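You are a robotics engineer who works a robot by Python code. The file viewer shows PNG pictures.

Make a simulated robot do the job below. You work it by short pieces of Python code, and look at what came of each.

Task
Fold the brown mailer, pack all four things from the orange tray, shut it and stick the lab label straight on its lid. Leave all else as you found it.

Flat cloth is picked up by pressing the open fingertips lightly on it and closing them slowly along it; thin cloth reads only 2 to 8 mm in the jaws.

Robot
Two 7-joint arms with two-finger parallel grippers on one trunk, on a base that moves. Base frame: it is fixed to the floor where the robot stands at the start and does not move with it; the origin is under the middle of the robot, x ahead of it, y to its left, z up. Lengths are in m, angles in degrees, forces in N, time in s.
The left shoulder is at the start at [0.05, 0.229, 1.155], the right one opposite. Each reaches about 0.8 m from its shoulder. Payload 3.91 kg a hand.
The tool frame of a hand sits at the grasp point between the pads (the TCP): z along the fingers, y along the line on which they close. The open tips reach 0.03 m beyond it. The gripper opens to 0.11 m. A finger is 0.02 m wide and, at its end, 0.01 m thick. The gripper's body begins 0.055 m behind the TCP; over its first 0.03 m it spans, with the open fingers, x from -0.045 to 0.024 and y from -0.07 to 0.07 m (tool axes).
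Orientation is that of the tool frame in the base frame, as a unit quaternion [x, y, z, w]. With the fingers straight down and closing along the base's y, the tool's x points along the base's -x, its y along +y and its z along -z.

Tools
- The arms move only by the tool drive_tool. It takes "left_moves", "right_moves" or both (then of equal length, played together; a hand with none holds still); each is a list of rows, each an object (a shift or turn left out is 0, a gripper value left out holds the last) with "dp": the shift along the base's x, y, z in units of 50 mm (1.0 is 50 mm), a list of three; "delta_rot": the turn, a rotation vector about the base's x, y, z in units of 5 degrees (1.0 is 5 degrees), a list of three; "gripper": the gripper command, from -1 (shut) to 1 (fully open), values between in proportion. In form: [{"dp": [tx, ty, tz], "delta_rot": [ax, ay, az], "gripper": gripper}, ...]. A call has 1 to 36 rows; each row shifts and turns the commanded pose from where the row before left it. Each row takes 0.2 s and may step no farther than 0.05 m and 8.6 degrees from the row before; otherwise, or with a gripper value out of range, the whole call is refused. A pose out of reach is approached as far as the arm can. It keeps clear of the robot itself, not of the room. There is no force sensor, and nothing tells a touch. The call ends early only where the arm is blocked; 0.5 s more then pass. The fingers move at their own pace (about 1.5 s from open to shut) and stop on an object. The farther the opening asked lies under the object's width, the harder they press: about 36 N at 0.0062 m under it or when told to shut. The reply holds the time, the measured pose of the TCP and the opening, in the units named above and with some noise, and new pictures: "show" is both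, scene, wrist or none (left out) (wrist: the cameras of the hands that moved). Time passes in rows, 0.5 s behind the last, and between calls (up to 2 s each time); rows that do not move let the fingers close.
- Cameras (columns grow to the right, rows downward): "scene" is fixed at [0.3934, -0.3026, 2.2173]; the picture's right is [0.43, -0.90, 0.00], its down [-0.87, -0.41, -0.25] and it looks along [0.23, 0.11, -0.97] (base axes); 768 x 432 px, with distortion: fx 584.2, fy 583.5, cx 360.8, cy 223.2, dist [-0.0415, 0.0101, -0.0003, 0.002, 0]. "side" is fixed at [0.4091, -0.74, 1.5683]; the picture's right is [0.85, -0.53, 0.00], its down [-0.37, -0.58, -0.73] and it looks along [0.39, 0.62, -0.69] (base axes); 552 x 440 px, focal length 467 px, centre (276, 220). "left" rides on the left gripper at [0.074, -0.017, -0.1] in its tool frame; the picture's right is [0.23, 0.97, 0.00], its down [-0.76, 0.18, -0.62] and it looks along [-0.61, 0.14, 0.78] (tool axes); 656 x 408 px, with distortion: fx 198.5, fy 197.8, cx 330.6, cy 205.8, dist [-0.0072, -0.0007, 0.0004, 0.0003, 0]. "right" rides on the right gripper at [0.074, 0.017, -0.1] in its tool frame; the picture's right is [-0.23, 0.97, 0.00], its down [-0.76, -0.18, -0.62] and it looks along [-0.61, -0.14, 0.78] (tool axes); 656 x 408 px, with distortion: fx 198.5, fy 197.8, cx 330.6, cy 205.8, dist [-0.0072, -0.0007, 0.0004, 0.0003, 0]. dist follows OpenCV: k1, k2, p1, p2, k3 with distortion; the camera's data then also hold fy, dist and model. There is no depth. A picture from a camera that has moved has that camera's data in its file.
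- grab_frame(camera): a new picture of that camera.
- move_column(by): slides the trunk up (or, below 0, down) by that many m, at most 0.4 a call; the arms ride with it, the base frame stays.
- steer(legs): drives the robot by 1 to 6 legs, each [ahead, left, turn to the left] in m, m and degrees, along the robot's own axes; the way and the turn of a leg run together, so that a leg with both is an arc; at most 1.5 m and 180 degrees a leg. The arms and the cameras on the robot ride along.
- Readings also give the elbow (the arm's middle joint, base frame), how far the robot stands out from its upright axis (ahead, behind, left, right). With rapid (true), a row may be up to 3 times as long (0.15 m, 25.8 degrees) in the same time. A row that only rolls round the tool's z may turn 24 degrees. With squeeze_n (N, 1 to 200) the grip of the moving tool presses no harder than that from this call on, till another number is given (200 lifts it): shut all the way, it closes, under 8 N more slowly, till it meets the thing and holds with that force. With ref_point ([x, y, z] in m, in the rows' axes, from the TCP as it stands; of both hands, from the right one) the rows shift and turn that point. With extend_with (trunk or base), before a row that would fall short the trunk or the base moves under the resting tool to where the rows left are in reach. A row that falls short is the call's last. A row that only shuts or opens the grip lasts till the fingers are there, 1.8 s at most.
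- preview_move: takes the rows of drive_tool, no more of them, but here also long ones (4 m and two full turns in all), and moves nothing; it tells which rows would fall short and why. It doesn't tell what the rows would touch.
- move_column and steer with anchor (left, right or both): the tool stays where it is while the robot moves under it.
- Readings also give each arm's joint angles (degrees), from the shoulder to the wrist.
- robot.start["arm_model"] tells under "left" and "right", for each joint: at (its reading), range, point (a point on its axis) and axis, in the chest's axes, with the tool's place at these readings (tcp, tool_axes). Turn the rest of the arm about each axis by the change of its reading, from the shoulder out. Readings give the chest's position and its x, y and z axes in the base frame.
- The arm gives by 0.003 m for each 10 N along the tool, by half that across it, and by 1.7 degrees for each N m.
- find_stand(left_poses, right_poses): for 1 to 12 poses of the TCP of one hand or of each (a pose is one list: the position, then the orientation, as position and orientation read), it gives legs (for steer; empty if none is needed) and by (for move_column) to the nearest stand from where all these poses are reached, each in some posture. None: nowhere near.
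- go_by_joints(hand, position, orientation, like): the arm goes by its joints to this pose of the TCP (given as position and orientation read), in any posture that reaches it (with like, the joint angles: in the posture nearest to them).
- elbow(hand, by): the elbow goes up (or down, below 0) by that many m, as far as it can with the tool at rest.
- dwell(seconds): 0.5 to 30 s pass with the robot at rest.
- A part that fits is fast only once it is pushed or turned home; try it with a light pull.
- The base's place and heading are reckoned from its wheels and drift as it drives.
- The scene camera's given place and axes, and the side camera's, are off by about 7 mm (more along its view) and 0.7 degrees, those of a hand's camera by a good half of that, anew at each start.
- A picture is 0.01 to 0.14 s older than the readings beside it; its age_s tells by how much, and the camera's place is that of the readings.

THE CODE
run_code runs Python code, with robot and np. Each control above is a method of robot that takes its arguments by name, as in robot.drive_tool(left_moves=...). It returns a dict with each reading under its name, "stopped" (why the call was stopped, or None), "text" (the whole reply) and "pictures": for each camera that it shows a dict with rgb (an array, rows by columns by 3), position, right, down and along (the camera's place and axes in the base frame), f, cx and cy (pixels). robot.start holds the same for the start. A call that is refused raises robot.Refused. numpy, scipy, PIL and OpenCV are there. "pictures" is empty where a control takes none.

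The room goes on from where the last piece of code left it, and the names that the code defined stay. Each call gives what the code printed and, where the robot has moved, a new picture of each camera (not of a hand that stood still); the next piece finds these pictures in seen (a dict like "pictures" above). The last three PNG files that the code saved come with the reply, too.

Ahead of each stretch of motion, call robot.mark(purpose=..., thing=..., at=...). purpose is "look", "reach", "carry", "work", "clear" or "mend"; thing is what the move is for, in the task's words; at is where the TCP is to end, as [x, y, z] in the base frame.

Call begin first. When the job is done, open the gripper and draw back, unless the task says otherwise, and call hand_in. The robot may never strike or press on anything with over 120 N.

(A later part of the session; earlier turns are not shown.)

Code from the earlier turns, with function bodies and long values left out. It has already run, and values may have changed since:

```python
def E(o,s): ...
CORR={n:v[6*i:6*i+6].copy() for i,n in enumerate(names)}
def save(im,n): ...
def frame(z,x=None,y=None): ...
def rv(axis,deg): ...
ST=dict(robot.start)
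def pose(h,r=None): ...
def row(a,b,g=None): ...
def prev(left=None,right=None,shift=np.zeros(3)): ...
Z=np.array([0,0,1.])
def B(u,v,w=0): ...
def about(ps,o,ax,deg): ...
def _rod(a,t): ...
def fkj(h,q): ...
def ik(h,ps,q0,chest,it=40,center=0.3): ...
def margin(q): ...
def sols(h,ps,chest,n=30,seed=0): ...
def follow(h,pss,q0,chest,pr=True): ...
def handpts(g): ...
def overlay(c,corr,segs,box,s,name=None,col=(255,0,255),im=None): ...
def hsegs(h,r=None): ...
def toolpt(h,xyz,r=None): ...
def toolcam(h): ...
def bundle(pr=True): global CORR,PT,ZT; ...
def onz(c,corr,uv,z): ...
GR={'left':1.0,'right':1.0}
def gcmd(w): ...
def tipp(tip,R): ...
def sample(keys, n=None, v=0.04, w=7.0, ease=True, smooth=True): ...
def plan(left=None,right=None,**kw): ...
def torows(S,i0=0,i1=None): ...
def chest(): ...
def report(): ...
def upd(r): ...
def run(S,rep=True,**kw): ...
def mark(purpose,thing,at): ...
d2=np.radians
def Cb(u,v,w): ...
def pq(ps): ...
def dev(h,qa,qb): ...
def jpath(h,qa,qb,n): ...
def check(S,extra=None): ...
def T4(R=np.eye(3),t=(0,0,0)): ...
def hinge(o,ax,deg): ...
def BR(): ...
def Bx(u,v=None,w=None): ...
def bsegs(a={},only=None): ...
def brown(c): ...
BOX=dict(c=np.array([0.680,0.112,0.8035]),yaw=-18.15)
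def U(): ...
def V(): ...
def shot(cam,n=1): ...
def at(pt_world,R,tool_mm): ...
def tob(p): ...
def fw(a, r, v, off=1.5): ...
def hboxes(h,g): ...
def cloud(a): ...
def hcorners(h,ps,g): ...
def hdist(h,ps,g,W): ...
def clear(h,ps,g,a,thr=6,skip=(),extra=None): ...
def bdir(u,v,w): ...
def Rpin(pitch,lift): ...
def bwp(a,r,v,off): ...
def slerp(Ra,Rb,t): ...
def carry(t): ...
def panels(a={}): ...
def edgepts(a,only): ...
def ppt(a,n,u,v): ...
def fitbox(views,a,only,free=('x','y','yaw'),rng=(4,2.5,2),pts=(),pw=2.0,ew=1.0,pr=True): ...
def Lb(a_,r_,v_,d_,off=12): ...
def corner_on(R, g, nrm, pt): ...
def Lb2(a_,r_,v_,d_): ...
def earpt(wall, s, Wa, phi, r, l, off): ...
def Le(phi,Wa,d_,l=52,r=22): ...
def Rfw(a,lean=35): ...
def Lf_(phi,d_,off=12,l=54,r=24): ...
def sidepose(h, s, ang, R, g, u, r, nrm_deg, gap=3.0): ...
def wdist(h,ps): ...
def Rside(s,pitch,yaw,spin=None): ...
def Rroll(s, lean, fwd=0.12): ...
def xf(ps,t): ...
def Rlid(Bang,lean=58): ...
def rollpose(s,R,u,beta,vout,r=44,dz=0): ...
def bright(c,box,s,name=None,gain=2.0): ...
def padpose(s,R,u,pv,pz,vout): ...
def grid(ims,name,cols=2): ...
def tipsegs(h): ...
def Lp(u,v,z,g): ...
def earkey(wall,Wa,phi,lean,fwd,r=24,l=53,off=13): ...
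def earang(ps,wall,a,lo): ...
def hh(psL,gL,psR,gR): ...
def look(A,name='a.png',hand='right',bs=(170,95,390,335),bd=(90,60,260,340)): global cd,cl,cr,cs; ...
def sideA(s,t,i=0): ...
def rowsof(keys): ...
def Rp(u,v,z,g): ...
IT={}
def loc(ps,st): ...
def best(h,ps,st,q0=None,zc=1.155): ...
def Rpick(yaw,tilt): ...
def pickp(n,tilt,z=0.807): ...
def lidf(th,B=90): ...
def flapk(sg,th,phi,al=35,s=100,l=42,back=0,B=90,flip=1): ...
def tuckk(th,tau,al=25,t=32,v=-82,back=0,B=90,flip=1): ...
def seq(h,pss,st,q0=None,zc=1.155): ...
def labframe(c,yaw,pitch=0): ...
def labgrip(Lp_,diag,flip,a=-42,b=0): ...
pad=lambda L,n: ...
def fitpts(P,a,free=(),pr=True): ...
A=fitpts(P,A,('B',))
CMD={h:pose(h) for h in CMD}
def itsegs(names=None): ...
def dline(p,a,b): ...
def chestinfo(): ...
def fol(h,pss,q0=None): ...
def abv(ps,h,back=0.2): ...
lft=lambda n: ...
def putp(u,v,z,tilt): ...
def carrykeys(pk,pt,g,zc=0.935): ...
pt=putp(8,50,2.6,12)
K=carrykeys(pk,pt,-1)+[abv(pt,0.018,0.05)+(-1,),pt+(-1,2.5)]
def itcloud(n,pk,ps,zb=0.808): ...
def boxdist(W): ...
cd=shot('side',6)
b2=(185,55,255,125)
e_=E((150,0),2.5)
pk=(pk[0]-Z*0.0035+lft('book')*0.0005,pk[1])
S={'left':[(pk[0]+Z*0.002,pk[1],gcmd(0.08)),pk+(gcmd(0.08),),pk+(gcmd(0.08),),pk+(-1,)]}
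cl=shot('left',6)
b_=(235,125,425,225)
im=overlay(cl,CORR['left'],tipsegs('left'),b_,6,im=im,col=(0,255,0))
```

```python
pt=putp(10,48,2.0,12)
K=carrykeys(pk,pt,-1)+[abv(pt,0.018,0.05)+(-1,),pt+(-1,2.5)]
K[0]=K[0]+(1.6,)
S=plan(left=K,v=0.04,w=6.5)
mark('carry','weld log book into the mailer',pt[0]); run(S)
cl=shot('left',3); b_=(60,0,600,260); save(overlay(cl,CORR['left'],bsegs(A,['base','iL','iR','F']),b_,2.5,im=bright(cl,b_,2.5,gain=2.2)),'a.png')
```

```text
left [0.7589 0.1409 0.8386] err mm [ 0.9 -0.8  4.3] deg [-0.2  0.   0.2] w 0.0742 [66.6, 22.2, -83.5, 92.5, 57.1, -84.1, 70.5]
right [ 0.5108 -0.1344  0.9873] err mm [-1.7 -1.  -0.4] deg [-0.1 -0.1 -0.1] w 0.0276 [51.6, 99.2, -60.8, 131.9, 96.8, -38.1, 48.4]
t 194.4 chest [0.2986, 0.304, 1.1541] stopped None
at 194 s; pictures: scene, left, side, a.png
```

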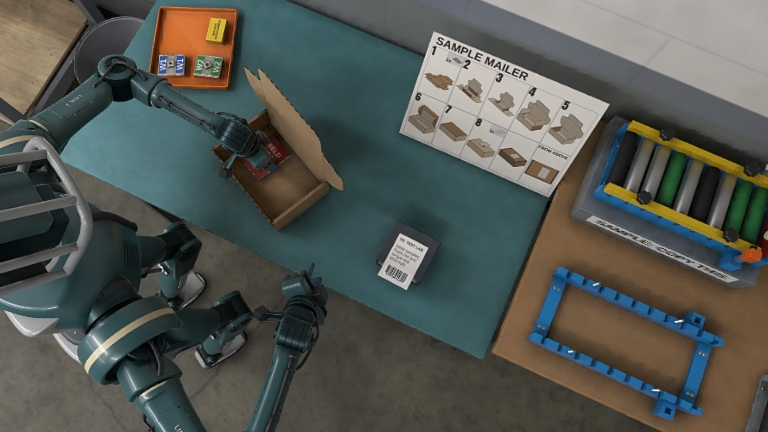

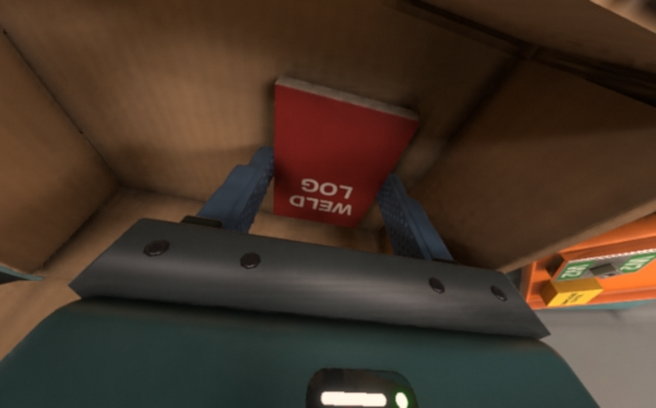

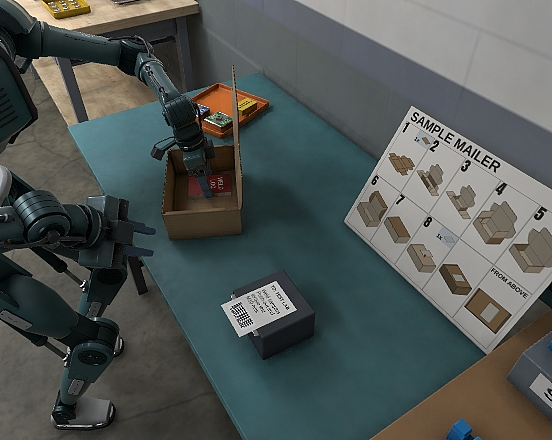

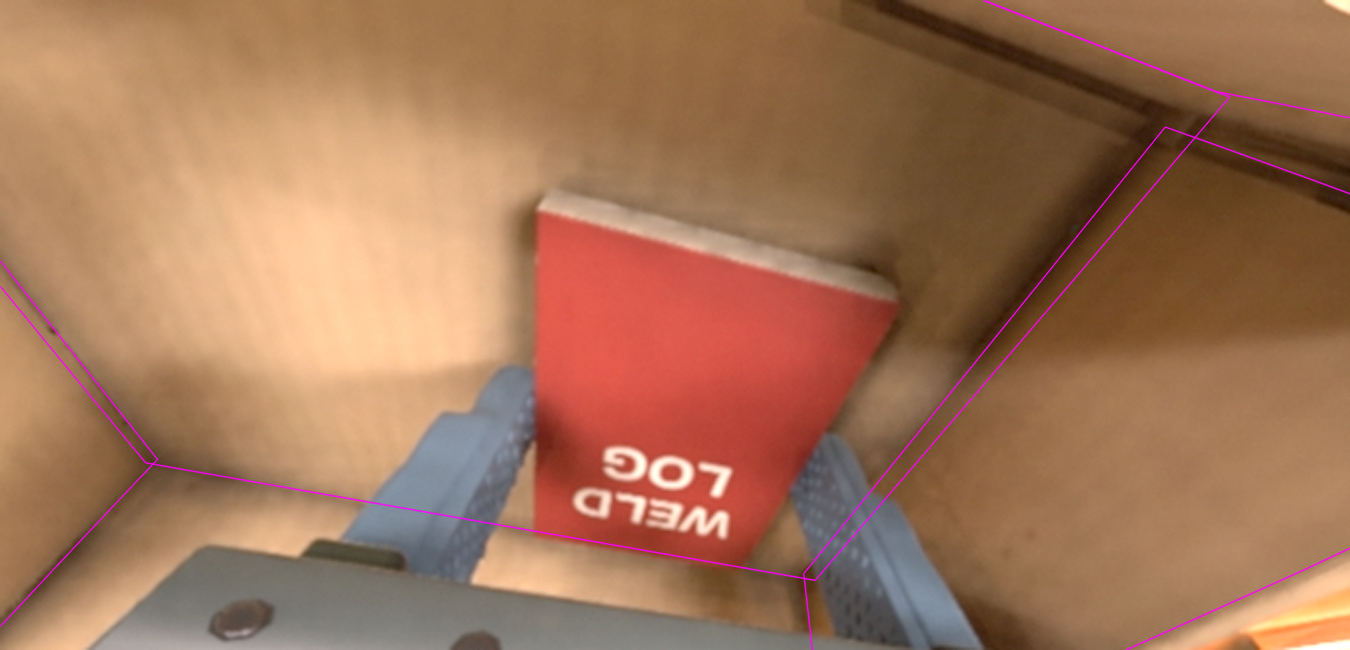

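```python
OFF=np.array([-0.0015,0.0035,0])
def pick2(n,tilt,z): c=IT[n]['c']+OFF; return tipp([c[0],c[1],z],Rpick(IT[n]['yaw'],tilt))
def backkeys(pt,pk,g0,g1,h=0.032,zc=0.925):
    tip=lambda ps:ps[0]+0.03*ps[1][:,2]
    a=tip(pk); tb=tob(tip(pt))
    m4=Bx(tb[0]-6,tb[1]+1,60); m3=Bx(tb[0]-14,tb[1]+35,108); m2=Bx(-20,215,0); m2[2]=zc
    m1=a*0.8+Bx(-20,250,0)*0.2; m1[2]=0.89
    return [(pt[0]+Z*0.001,pt[1],g0,3),abv(pt,0.012,0.03)+(g0,),tipp(m4,pt[1])+(g0,),tipp(m3,slerp(pt[1],pk[1],0.1))+(g0,),tipp(m2,slerp(pt[1],pk[1],0.5))+(g1,),tipp(m1,slerp(pt[1],pk[1],0.92))+(g1,),abv(pk,h,0.05)+(g1,)]
pk=pick2('blue',12,0.8105)
S=plan(left=backkeys(pt,pk,gcmd(0.084),gcmd(0.080)),v=0.04,w=6.5); print(len(S['left']),fol('left',S['left']))
for s in S['left']:
    c_=clear('left',s[:2],(s[2]+1)*0.055,A,thr=8)
    if c_: print(tob(s[0]+0.03*s[1][:,2]).round(),c_)
mark('reach','weld sample W1',pk[0]); run(S)
def seepick(n,pk,b_=(170,0,490,240),s=3.5):
    global cl
    cl=shot('left',4); P=IT[n]['P']+OFF
    im=overlay(cl,CORR['left'],[(P[i],P[(i+1)%4]) for i in range(4)],b_,s,im=bright(cl,b_,s,gain=1.6)); save(im,'a.png'); return E(b_[:2],s)
e_=seepick('blue',pk)
```

```text
30 (array([ 68.,  72., -80., 102.,  69., -79.,  84.]), array([28.284,  0.   ]))
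[10. 48.  2.] ['tip/base 1', 'table 3']
[10. 48.  2.] ['tip/base 1', 'table 3']
[10. 48.  2.] ['tip/base 1', 'table 3']
[10. 48.  2.] ['tip/base 1', 'table 3']
[10. 48.  2.] ['tip/base 1', 'table 3']
[10. 48.  2.] ['tip/base 1', 'table 3']
[10. 48.  2.] ['tip/base 1', 'table 3']
[10. 48.  2.] ['tip/base 1', 'table 3']
[10. 48.  2.] ['tip/base 1', 'table 3']
[10. 48.  2.] ['tip/base 1', 'table 3']
[10. 48.  2.] ['tip/base 1', 'table 3']
[10. 48.  2.] ['tip/base 1', 'table 3']
[10. 48.  2.] ['tip/base 1', 'table 3']
[10. 48.  3.] ['tip/base 1', 'table 4']
[10. 48.  3.] ['tip/base 1', 'table 4']
[10. 48.  3.] ['tip/base 1', 'table 4']
left [0.8824 0.4857 0.8748] err mm [-0.8 -0.2  3. ] deg [ 0.   0.1 -0.1] w 0.0802 [59.0, 71.3, -69.7, 102.0, 66.8, -81.5, 83.2]
right [ 0.511  -0.1344  0.9872] err mm [-1.5 -1.  -0.5] deg [-0.1 -0.1 -0.1] w 0.0276 [51.6, 99.2, -60.8, 131.9, 96.7, -38.0, 48.4]
t 201.3 chest [0.2988, 0.3039, 1.1545] stopped None
at 201 s; pictures: scene, left, side, a.png
```

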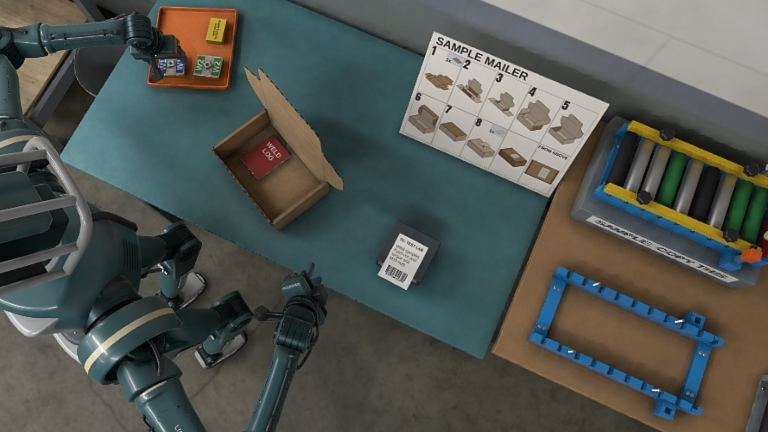

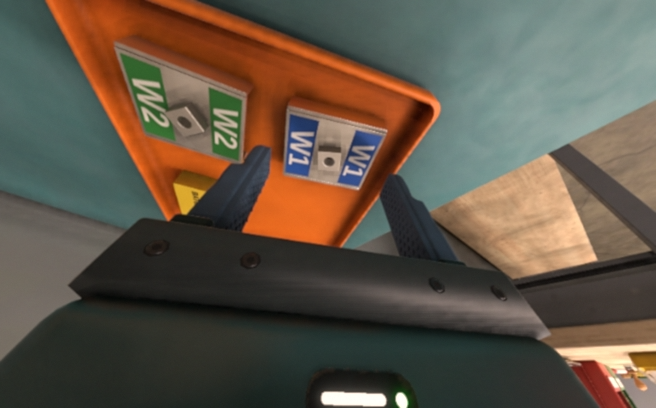

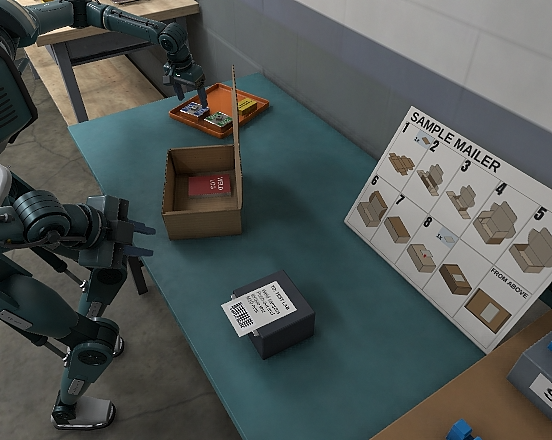

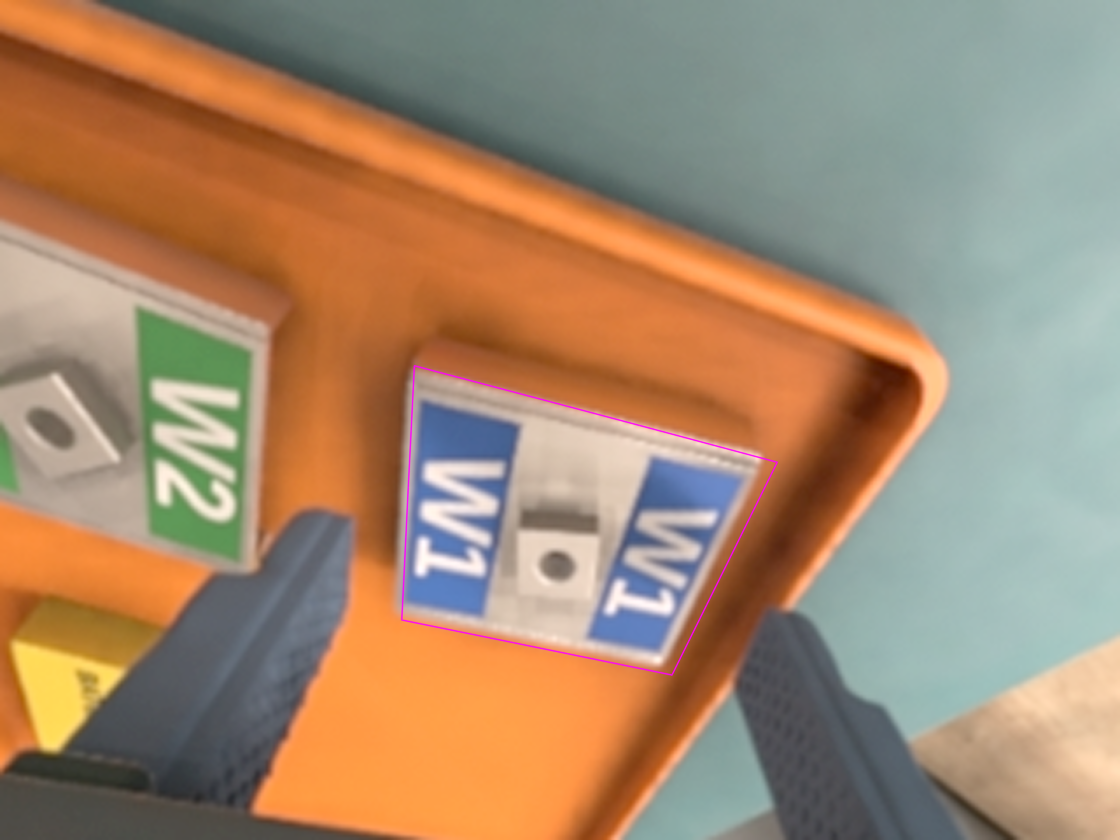

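```python
pk=(pk[0]-lft('blue')*0.0018,pk[1]); g=GR['left']
S=plan(left=[abv(pk,0.016,0.03)+(g,),pk+(g,1.5)],v=0.014); S['left']+=[pk+(-1,)]; print(len(S['left']))
mark('reach','weld sample W1',pk[0]); run(S,squeeze_n=25)
e_=seepick('blue',pk,s=2.5)
```

```text
6
left [0.8852 0.485  0.8425] err mm [-0.3  0.   2.7] deg [0.1 0.1 0.2] w 0.0699 [58.2, 69.8, -73.7, 99.4, 65.0, -76.9, 84.2]
right [ 0.511  -0.1344  0.9872] err mm [-1.5 -1.  -0.5] deg [-0.1 -0.1 -0.1] w 0.0276 [51.6, 99.2, -60.7, 131.9, 96.8, -38.1, 48.4]
t 203.5 chest [0.2988, 0.3039, 1.1539] stopped None
at 204 s; pictures: scene, left, side, a.png
```

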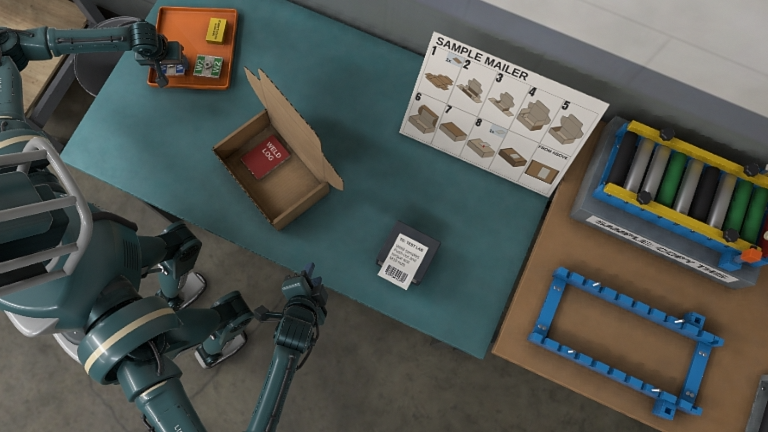

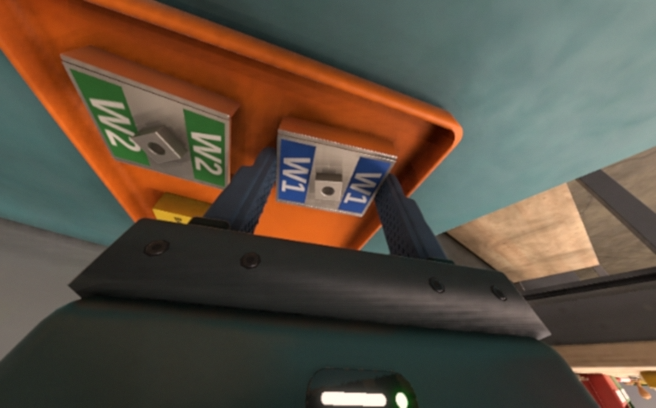

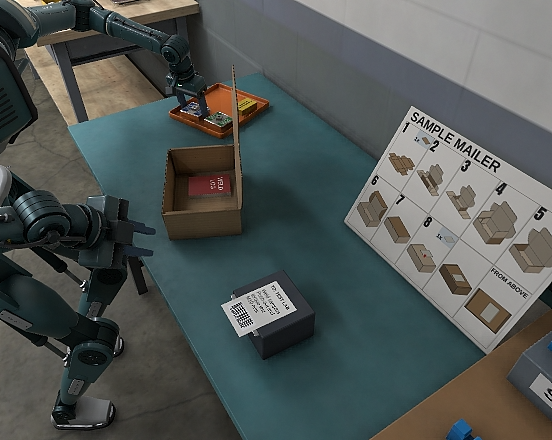

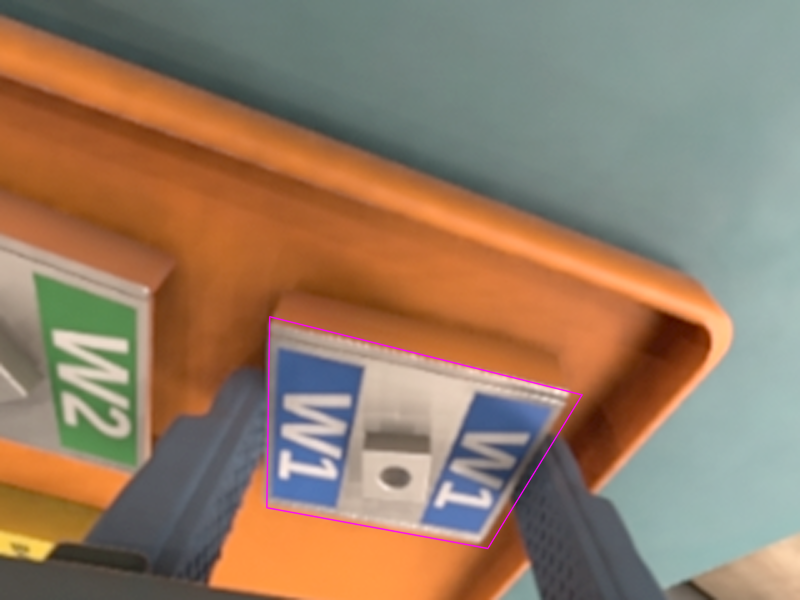

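```python
def carry(n,pk,pt,w):
    K=carrykeys(pk,pt,-1)+[abv(pt,0.018,0.05)+(-1,),pt+(-1,2.5)]; K[0]=K[0]+(1.5,)
    S=plan(left=K,v=0.04,w=6.5); print(len(S['left']),fol('left',S['left']))
    print('item gap',[round(boxdist(itcloud(n,pk,s))) for s in S['left']])
    for s in S['left']:
        c_=clear('left',s[:2],w,A,thr=9,skip=('base',))
        if c_: print(tob(s[0]+0.03*s[1][:,2]).round(),c_)
    return S
pt=putp(38,-52,4.2,12); S=carry('blue',pk,pt,0.07)
```

```text
20 (array([ 73.,   3., -91.,  70.,  63., -79.,  71.]), array([25.559,  0.   ]))
item gap [243, 235, 219, 186, 163, 136, 104, 77, 61, 53, 51, 46, 40, 35, 30, 24, 19, 14, 13, 12]
[ 38. -52.   7.] ['table 8']
[ 38. -52.   4.] ['body/tR 9', 'table 5']
at 204 s; pictures: none, as the robot has not moved
```

```python
mark('carry','weld sample W1 into the mailer',pt[0]); run(S)
def seeput():
    global cl
    cl=shot('left',3); b_=(60,0,600,260); save(overlay(cl,CORR['left'],bsegs(A,['base','iL','iR','F']),b_,2.2,im=bright(cl,b_,2.2,gain=2.2)),'a.png')
seeput()
```

```text
left [0.7362 0.0408 0.8403] err mm [-3.9  1.4  3.8] deg [-0.  -0.2  0.1] w 0.0699 [68.8, 2.8, -83.9, 72.0, 56.9, -83.5, 69.4]
right [ 0.5109 -0.1345  0.9872] err mm [-1.6 -1.1 -0.5] deg [-0.1 -0.1 -0.1] w 0.0276 [51.7, 99.2, -60.7, 131.9, 96.8, -38.1, 48.4]
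t 207.9 chest [0.2988, 0.3039, 1.1538] stopped None
at 208 s; pictures: scene, left, side, a.png
```

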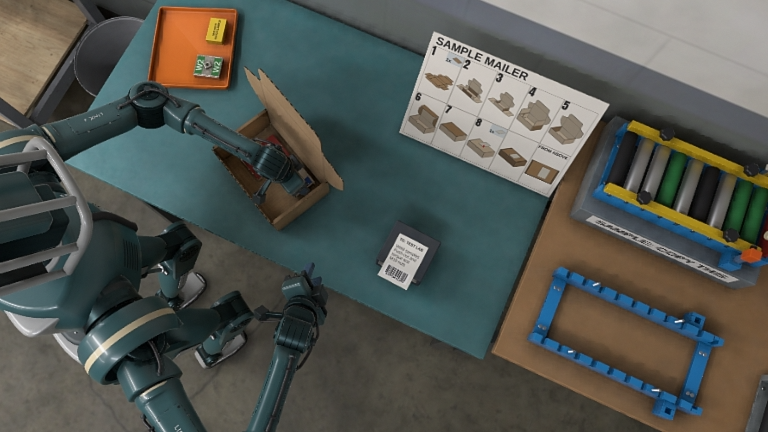

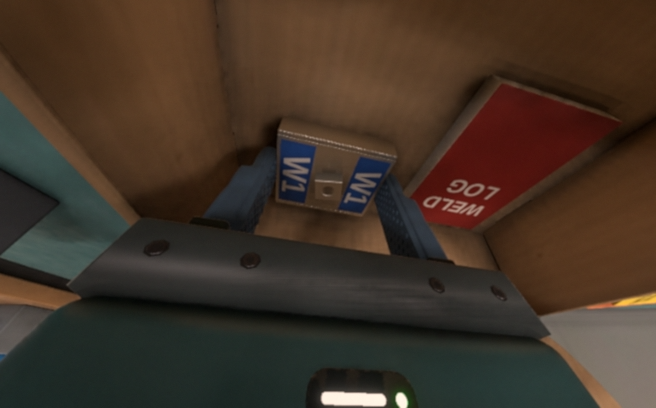

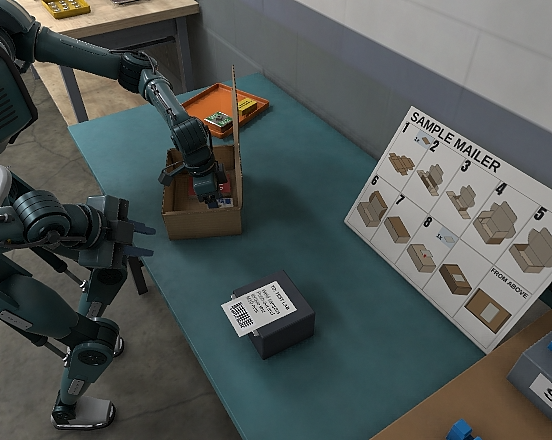

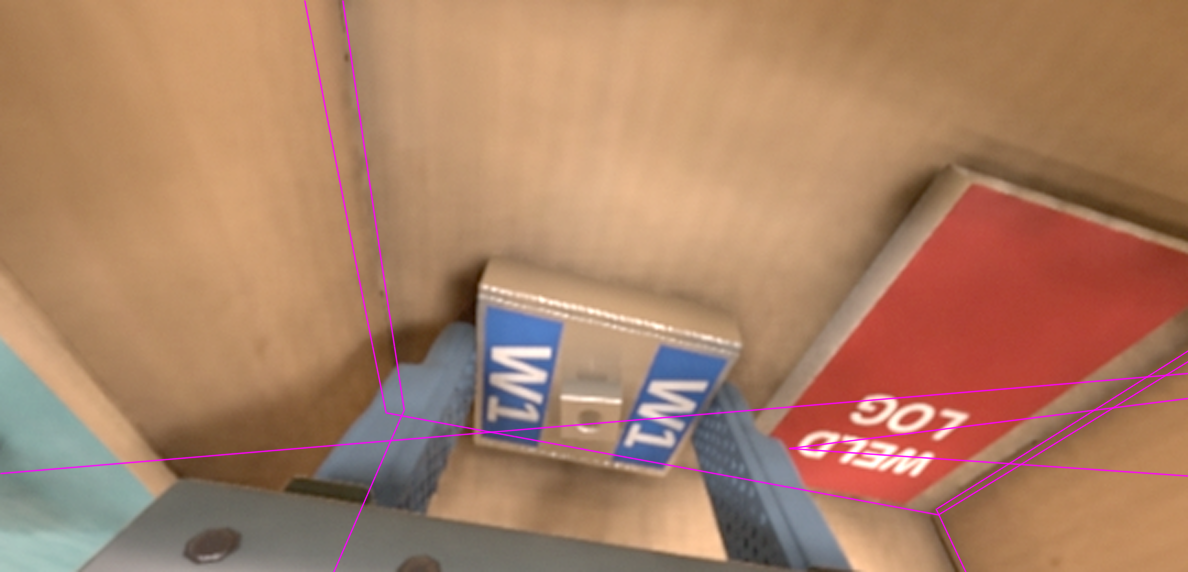

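```python
def goback(pt,pk,g0,g1,thing):
    first=[CMD['left']+(g0,)]; GR['left']=g0
    S=plan(left=backkeys(pt,pk,g0,g1)[1:],v=0.04,w=6.5); print(len(S['left']),fol('left',S['left']))
    for s in S['left']:
        c_=clear('left',s[:2],(s[2]+1)*0.055,A,thr=7,skip=('base',))
        if c_: print(tob(s[0]+0.03*s[1][:,2]).round(),c_)
    GR['left']=-1; S['left']=first+S['left']
    mark('reach',thing,pk[0]); run(S)
OFF=np.array([-0.0007,0.0019,0])
pk=pick2('green',12,0.8105)
goback(pt,pk,gcmd(0.080),gcmd(0.080),'weld sample W2')
e_=seepick('green',pk)
```

```text
16 (array([ 74.,  55., -85.,  89.,  69., -79.,  79.]), array([26.045,  0.   ]))
left [0.9217 0.3918 0.8737] err mm [-0.2 -2.   1.9] deg [ 0.5 -0.   0. ] w 0.0796 [64.2, 53.7, -70.7, 88.9, 63.2, -85.2, 76.7]
right [ 0.511  -0.1345  0.9872] err mm [-1.5 -1.1 -0.5] deg [-0.1 -0.1 -0.1] w 0.0276 [51.4, 99.1, -61.0, 131.8, 96.5, -37.7, 48.4]
t 212.0 chest [0.2992, 0.3027, 1.1575] stopped None
at 212 s; pictures: scene, left, side, a.png
```

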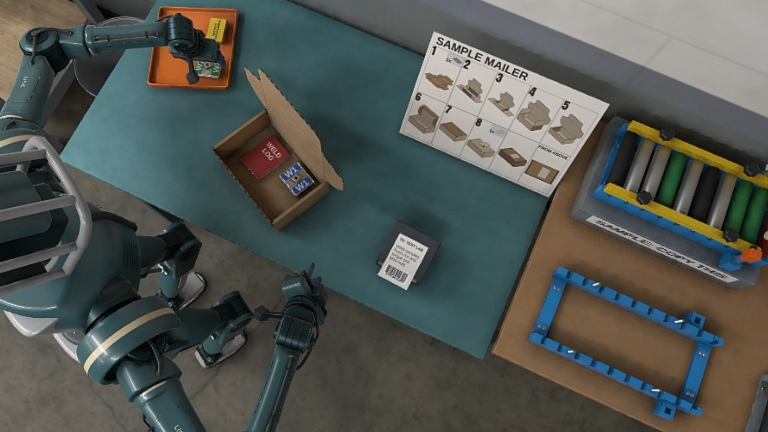

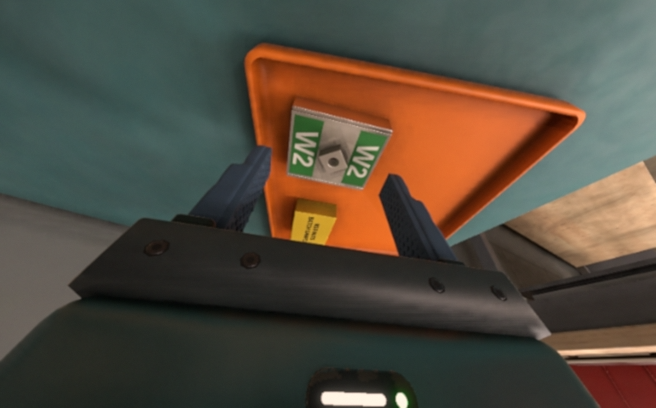

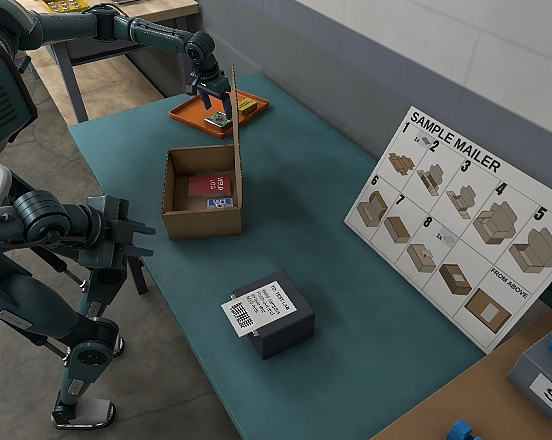

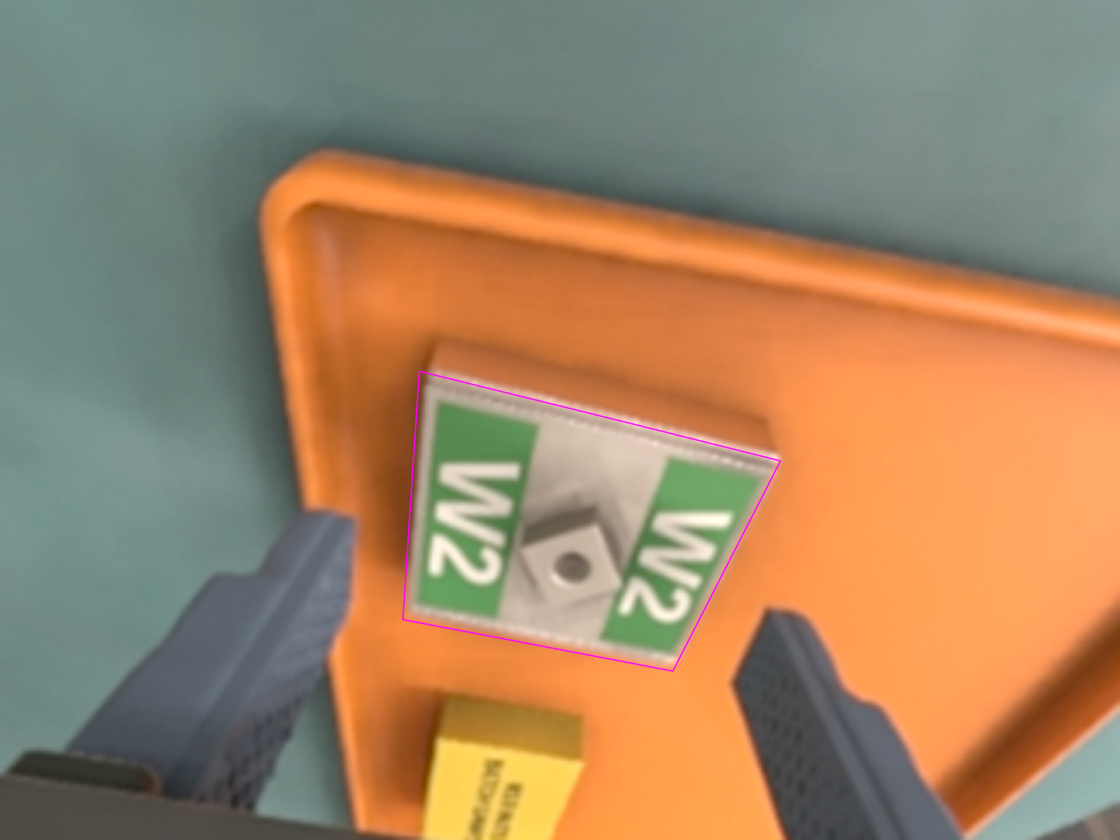

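```python
pk=(pk[0]+lft('green')*0.0022,pk[1]); g=GR['left']
S=plan(left=[abv(pk,0.016,0.03)+(g,),pk+(g,1.5)],v=0.014); S['left']+=[pk+(-1,)]
mark('reach','weld sample W2',pk[0]); run(S)
cs=shot('scene',4); es=E((255,145),10); save(bright(cs,(255,145,335,215),10,gain=2.0),'b.png')
pt=putp(-27,-52,4.2,12); S=carry('green',pk,pt,0.07)
```

```text
left [0.9232 0.3963 0.8416] err mm [ 0.4 -0.1  1.8] deg [ 0.4 -0.  -0. ] w 0.0692 [63.5, 53.8, -74.5, 87.2, 62.9, -80.5, 76.9]
right [ 0.511  -0.1344  0.9871] err mm [-1.5 -1.  -0.6] deg [-0.1 -0.1 -0.1] w 0.0276 [51.8, 99.3, -60.5, 131.9, 97.1, -38.4, 48.4]
t 214.5 chest [0.2999, 0.3027, 1.1521] stopped None
19 (array([ 74.,   7., -95.,  87.,  63., -81.,  84.]), array([28.345,  0.   ]))
item gap [167, 157, 140, 116, 103, 83, 68, 68, 54, 51, 50, 50, 48, 46, 25, 22, 23, 23, 23]
[-27. -52.   7.] ['table 8']
[-27. -52.   4.] ['table 5']
at 215 s; pictures: scene, left, side, b.png
```

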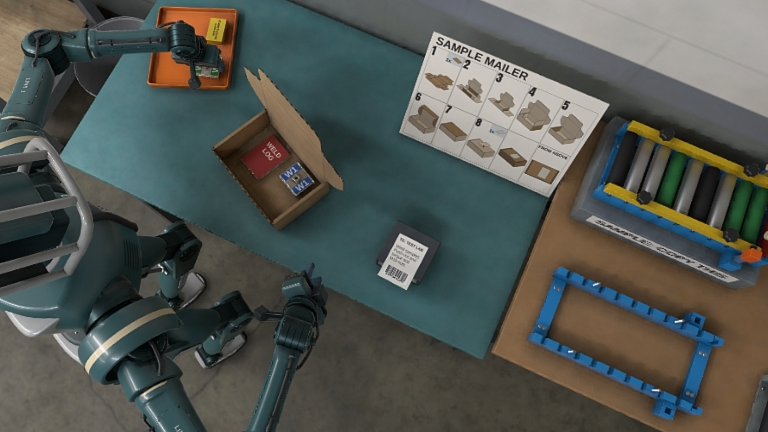

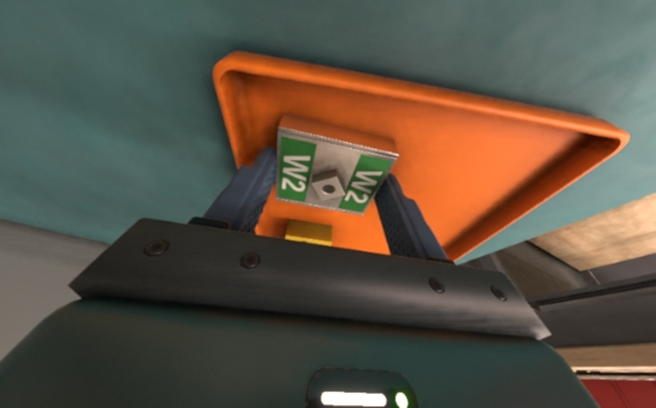

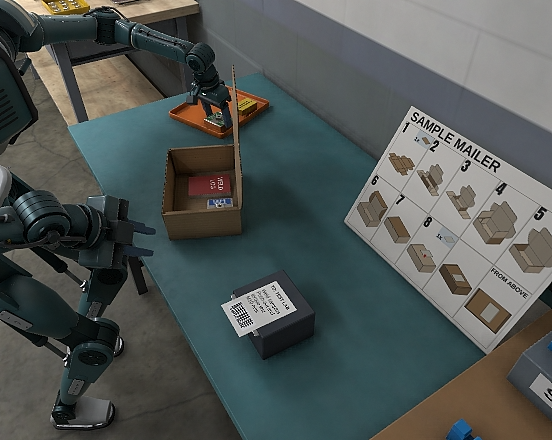

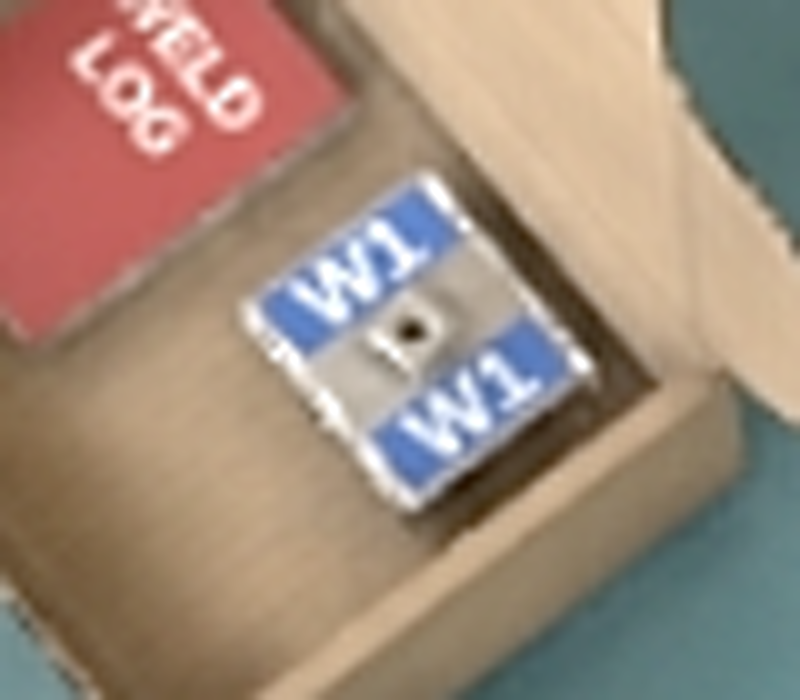

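```python
for uv in[(240,310),(408,515),(598,375),(432,172)]: print(tob(onz(cs,CORR['scene'],es(*uv),0.803+0.016)).round(1))
for uv in[(30,345),(358,100)]: print(tob(onz(cs,CORR['scene'],es(*uv),0.803+0.008)).round(1))
```

```text
[  7.9 -16.5  16. ]
[  7.4 -86.7  16. ]
[ 67.4 -88.2  16. ]
[ 68.5 -18.4  16. ]
[-38.5  13.1   8. ]
[67.1 12.2  8. ]
at 215 s; pictures: none, as the robot has not moved
```

```python
pt=putp(-28,-52,4.2,12); S=carry('green',pk,pt,0.07)
mark('carry','weld sample W2 into the mailer',pt[0]); run(S); seeput()
```

```text
19 (array([ 74.,   7., -95.,  88.,  63., -81.,  84.]), array([28.299,  0.   ]))
item gap [167, 157, 139, 116, 103, 83, 68, 68, 54, 51, 50, 50, 48, 45, 24, 21, 22, 22, 22]
[-28. -52.   7.] ['table 8']
[-28. -52.   4.] ['body/tR 9', 'table 5']
left [0.6803 0.0685 0.84  ] err mm [-0.3  0.6  3.5] deg [ 0.2 -0.3  0.2] w 0.0693 [67.8, 6.7, -87.3, 87.5, 56.0, -87.3, 81.0]
right [ 0.5108 -0.1342  0.9872] err mm [-1.7 -0.8 -0.5] deg [-0.1 -0.1 -0.1] w 0.0276 [51.7, 99.2, -60.7, 131.9, 96.8, -38.1, 48.4]
t 218.7 chest [0.2995, 0.304, 1.1534] stopped None
at 219 s; pictures: scene, left, side, a.png
```

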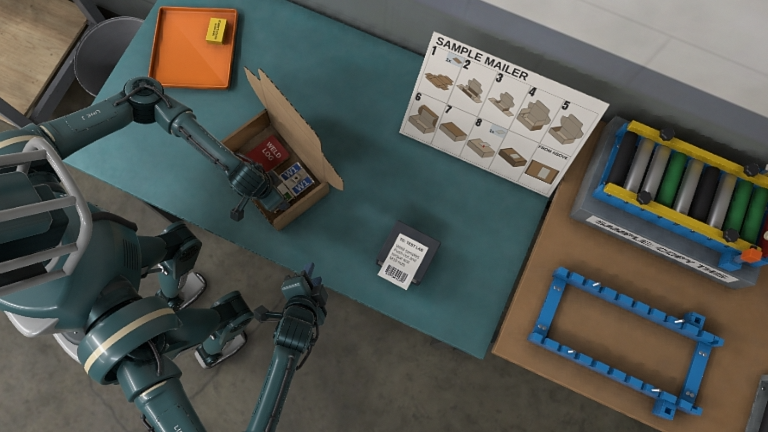

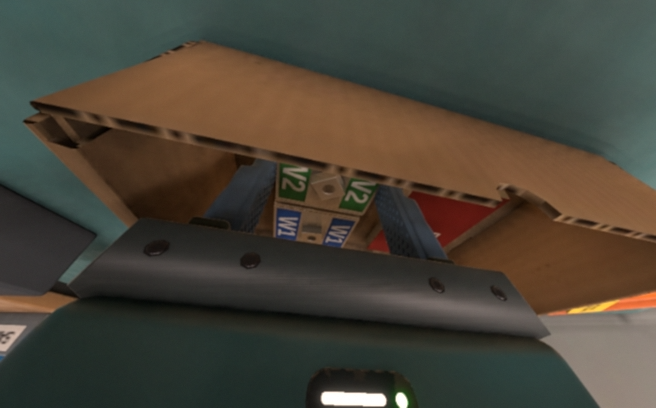

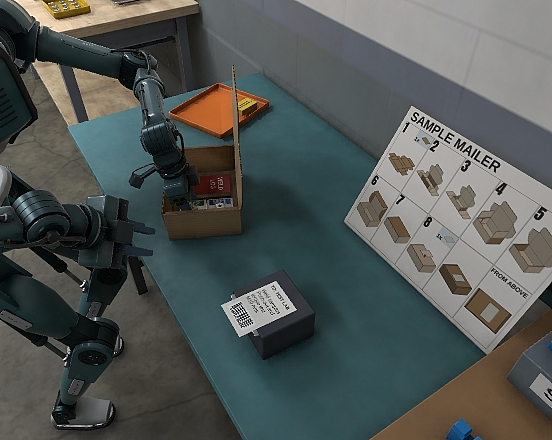

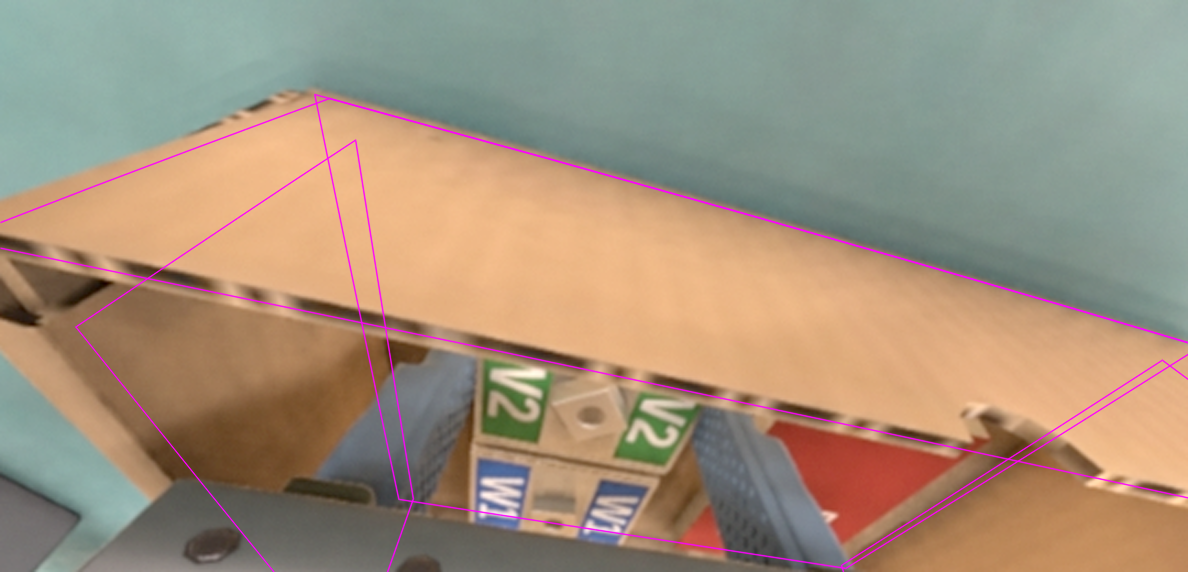

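```python
OFF=np.array([-0.001,0.0035,0])
pk=pick2('yellow',14,0.8125)
goback(pt,pk,gcmd(0.080),gcmd(0.056),'yellow box of nuts')
e_=seepick('yellow',pk)
```

```text
18 (array([ 74.,  46., -79.,  59.,  69., -76.,  57.]), array([28.338,  0.   ]))
left [1.0254 0.4271 0.8773] err mm [-0.1  0.2  3.7] deg [ 0.3 -0.1 -0.3] w 0.0558 [70.3, 45.1, -70.6, 58.8, 63.8, -79.4, 55.5]
right [ 0.5109 -0.1344  0.9872] err mm [-1.6 -1.  -0.5] deg [-0.1 -0.1 -0.1] w 0.0276 [51.8, 99.3, -60.5, 131.9, 97.1, -38.4, 48.4]
t 223.2 chest [0.2991, 0.3044, 1.1531] stopped None
at 223 s; pictures: scene, left, side, a.png
```

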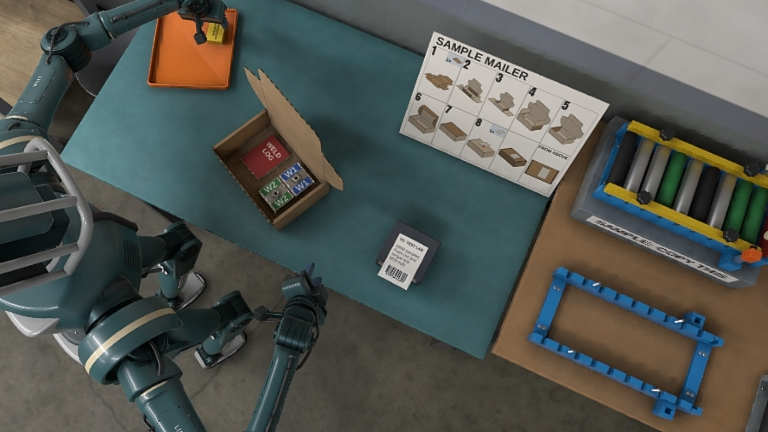

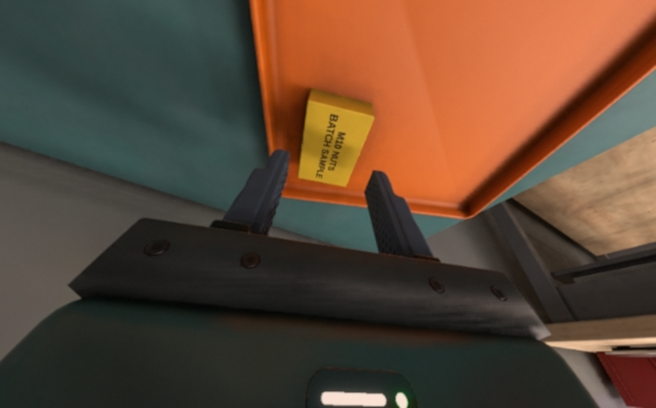

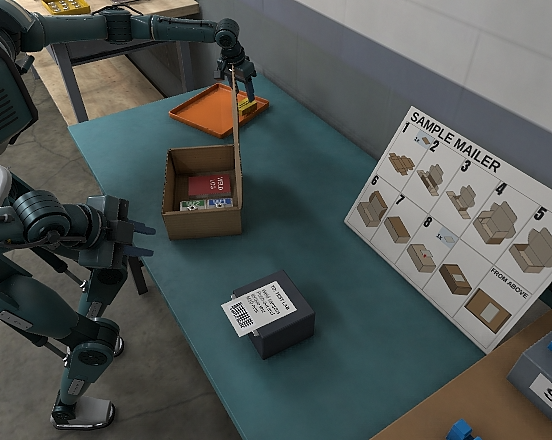

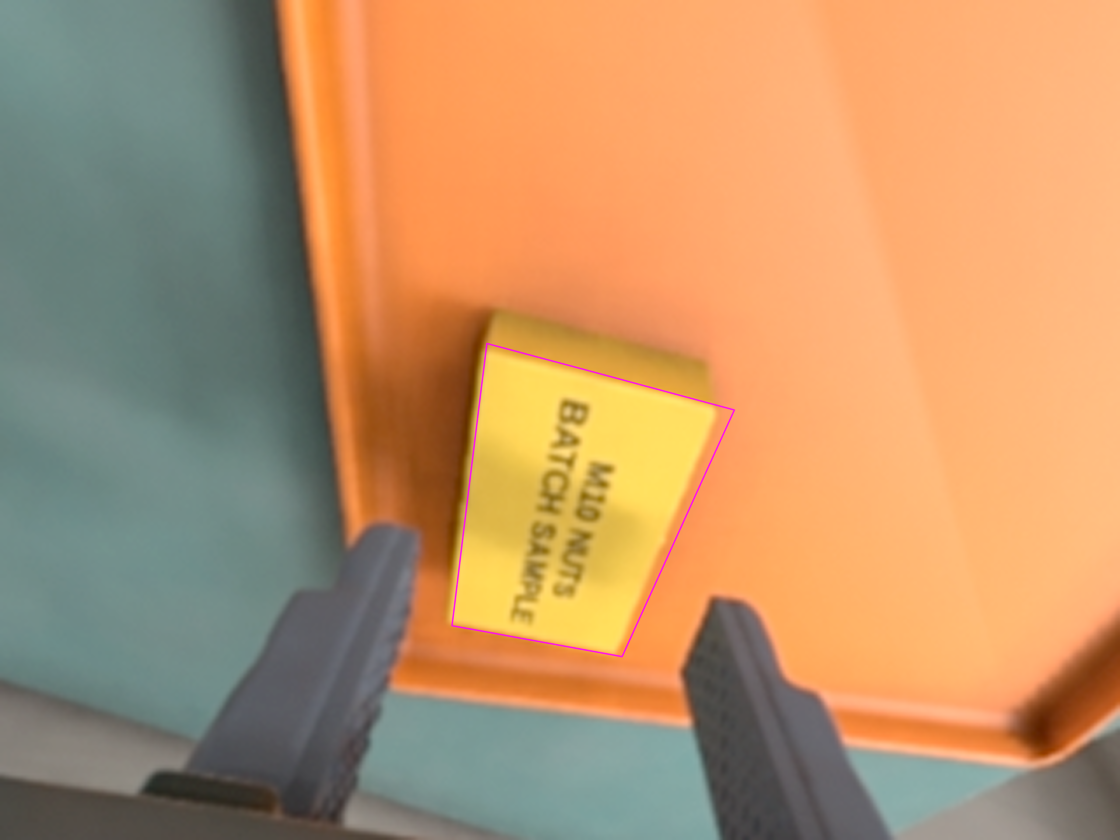

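```python
pk=(pk[0]-lft('yellow')*0.0005,pk[1]); g=GR['left']
S=plan(left=[abv(pk,0.016,0.03)+(g,),pk+(g,1.5)],v=0.014); S['left']+=[pk+(-1,)]
mark('reach','yellow box of nuts',pk[0]); run(S,squeeze_n=20)
pt=putp(13,49,14.2,14)
if 0.04<ST['left_grip_width']<0.05:
    S=carry('yellow',pk,pt,0.045)
    mark('carry','yellow box of nuts into the mailer',pt[0]); run(S); seeput()
```

```text
left [1.0273 0.4269 0.845 ] err mm [-0.2 -0.1  3.4] deg [ 0.3 -0.2 -0.3] w 0.0446 [67.8, 43.4, -71.9, 55.2, 63.6, -74.8, 55.0]
right [ 0.511  -0.1344  0.9872] err mm [-1.5 -1.  -0.5] deg [-0.1 -0.1 -0.1] w 0.0276 [51.6, 99.2, -60.8, 131.9, 96.7, -38.0, 48.4]
t 225.4 chest [0.2999, 0.3031, 1.1547] stopped None
18 (array([ 74.,  23., -92.,  94.,  61., -79.,  75.]), array([28.74,  0.  ]))
item gap [234, 224, 209, 175, 147, 127, 113, 92, 76, 65, 51, 46, 43, 38, 40, 35, 33, 33]
left [0.7621 0.1412 0.8548] err mm [ 1.9 -0.5  8.5] deg [ 0.2 -0.2  0.3] w 0.0443 [67.9, 22.6, -82.9, 94.4, 56.1, -85.5, 71.4]
right [ 0.5115 -0.1338  0.9883] err mm [-1.  -0.4  0.6] deg [-0.1 -0.1 -0.1] w 0.0276 [51.7, 99.3, -60.6, 131.9, 96.9, -38.2, 48.4]
t 229.2 chest [0.3, 0.3039, 1.1541] stopped None
at 229 s; pictures: scene, left, side, a.png
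```

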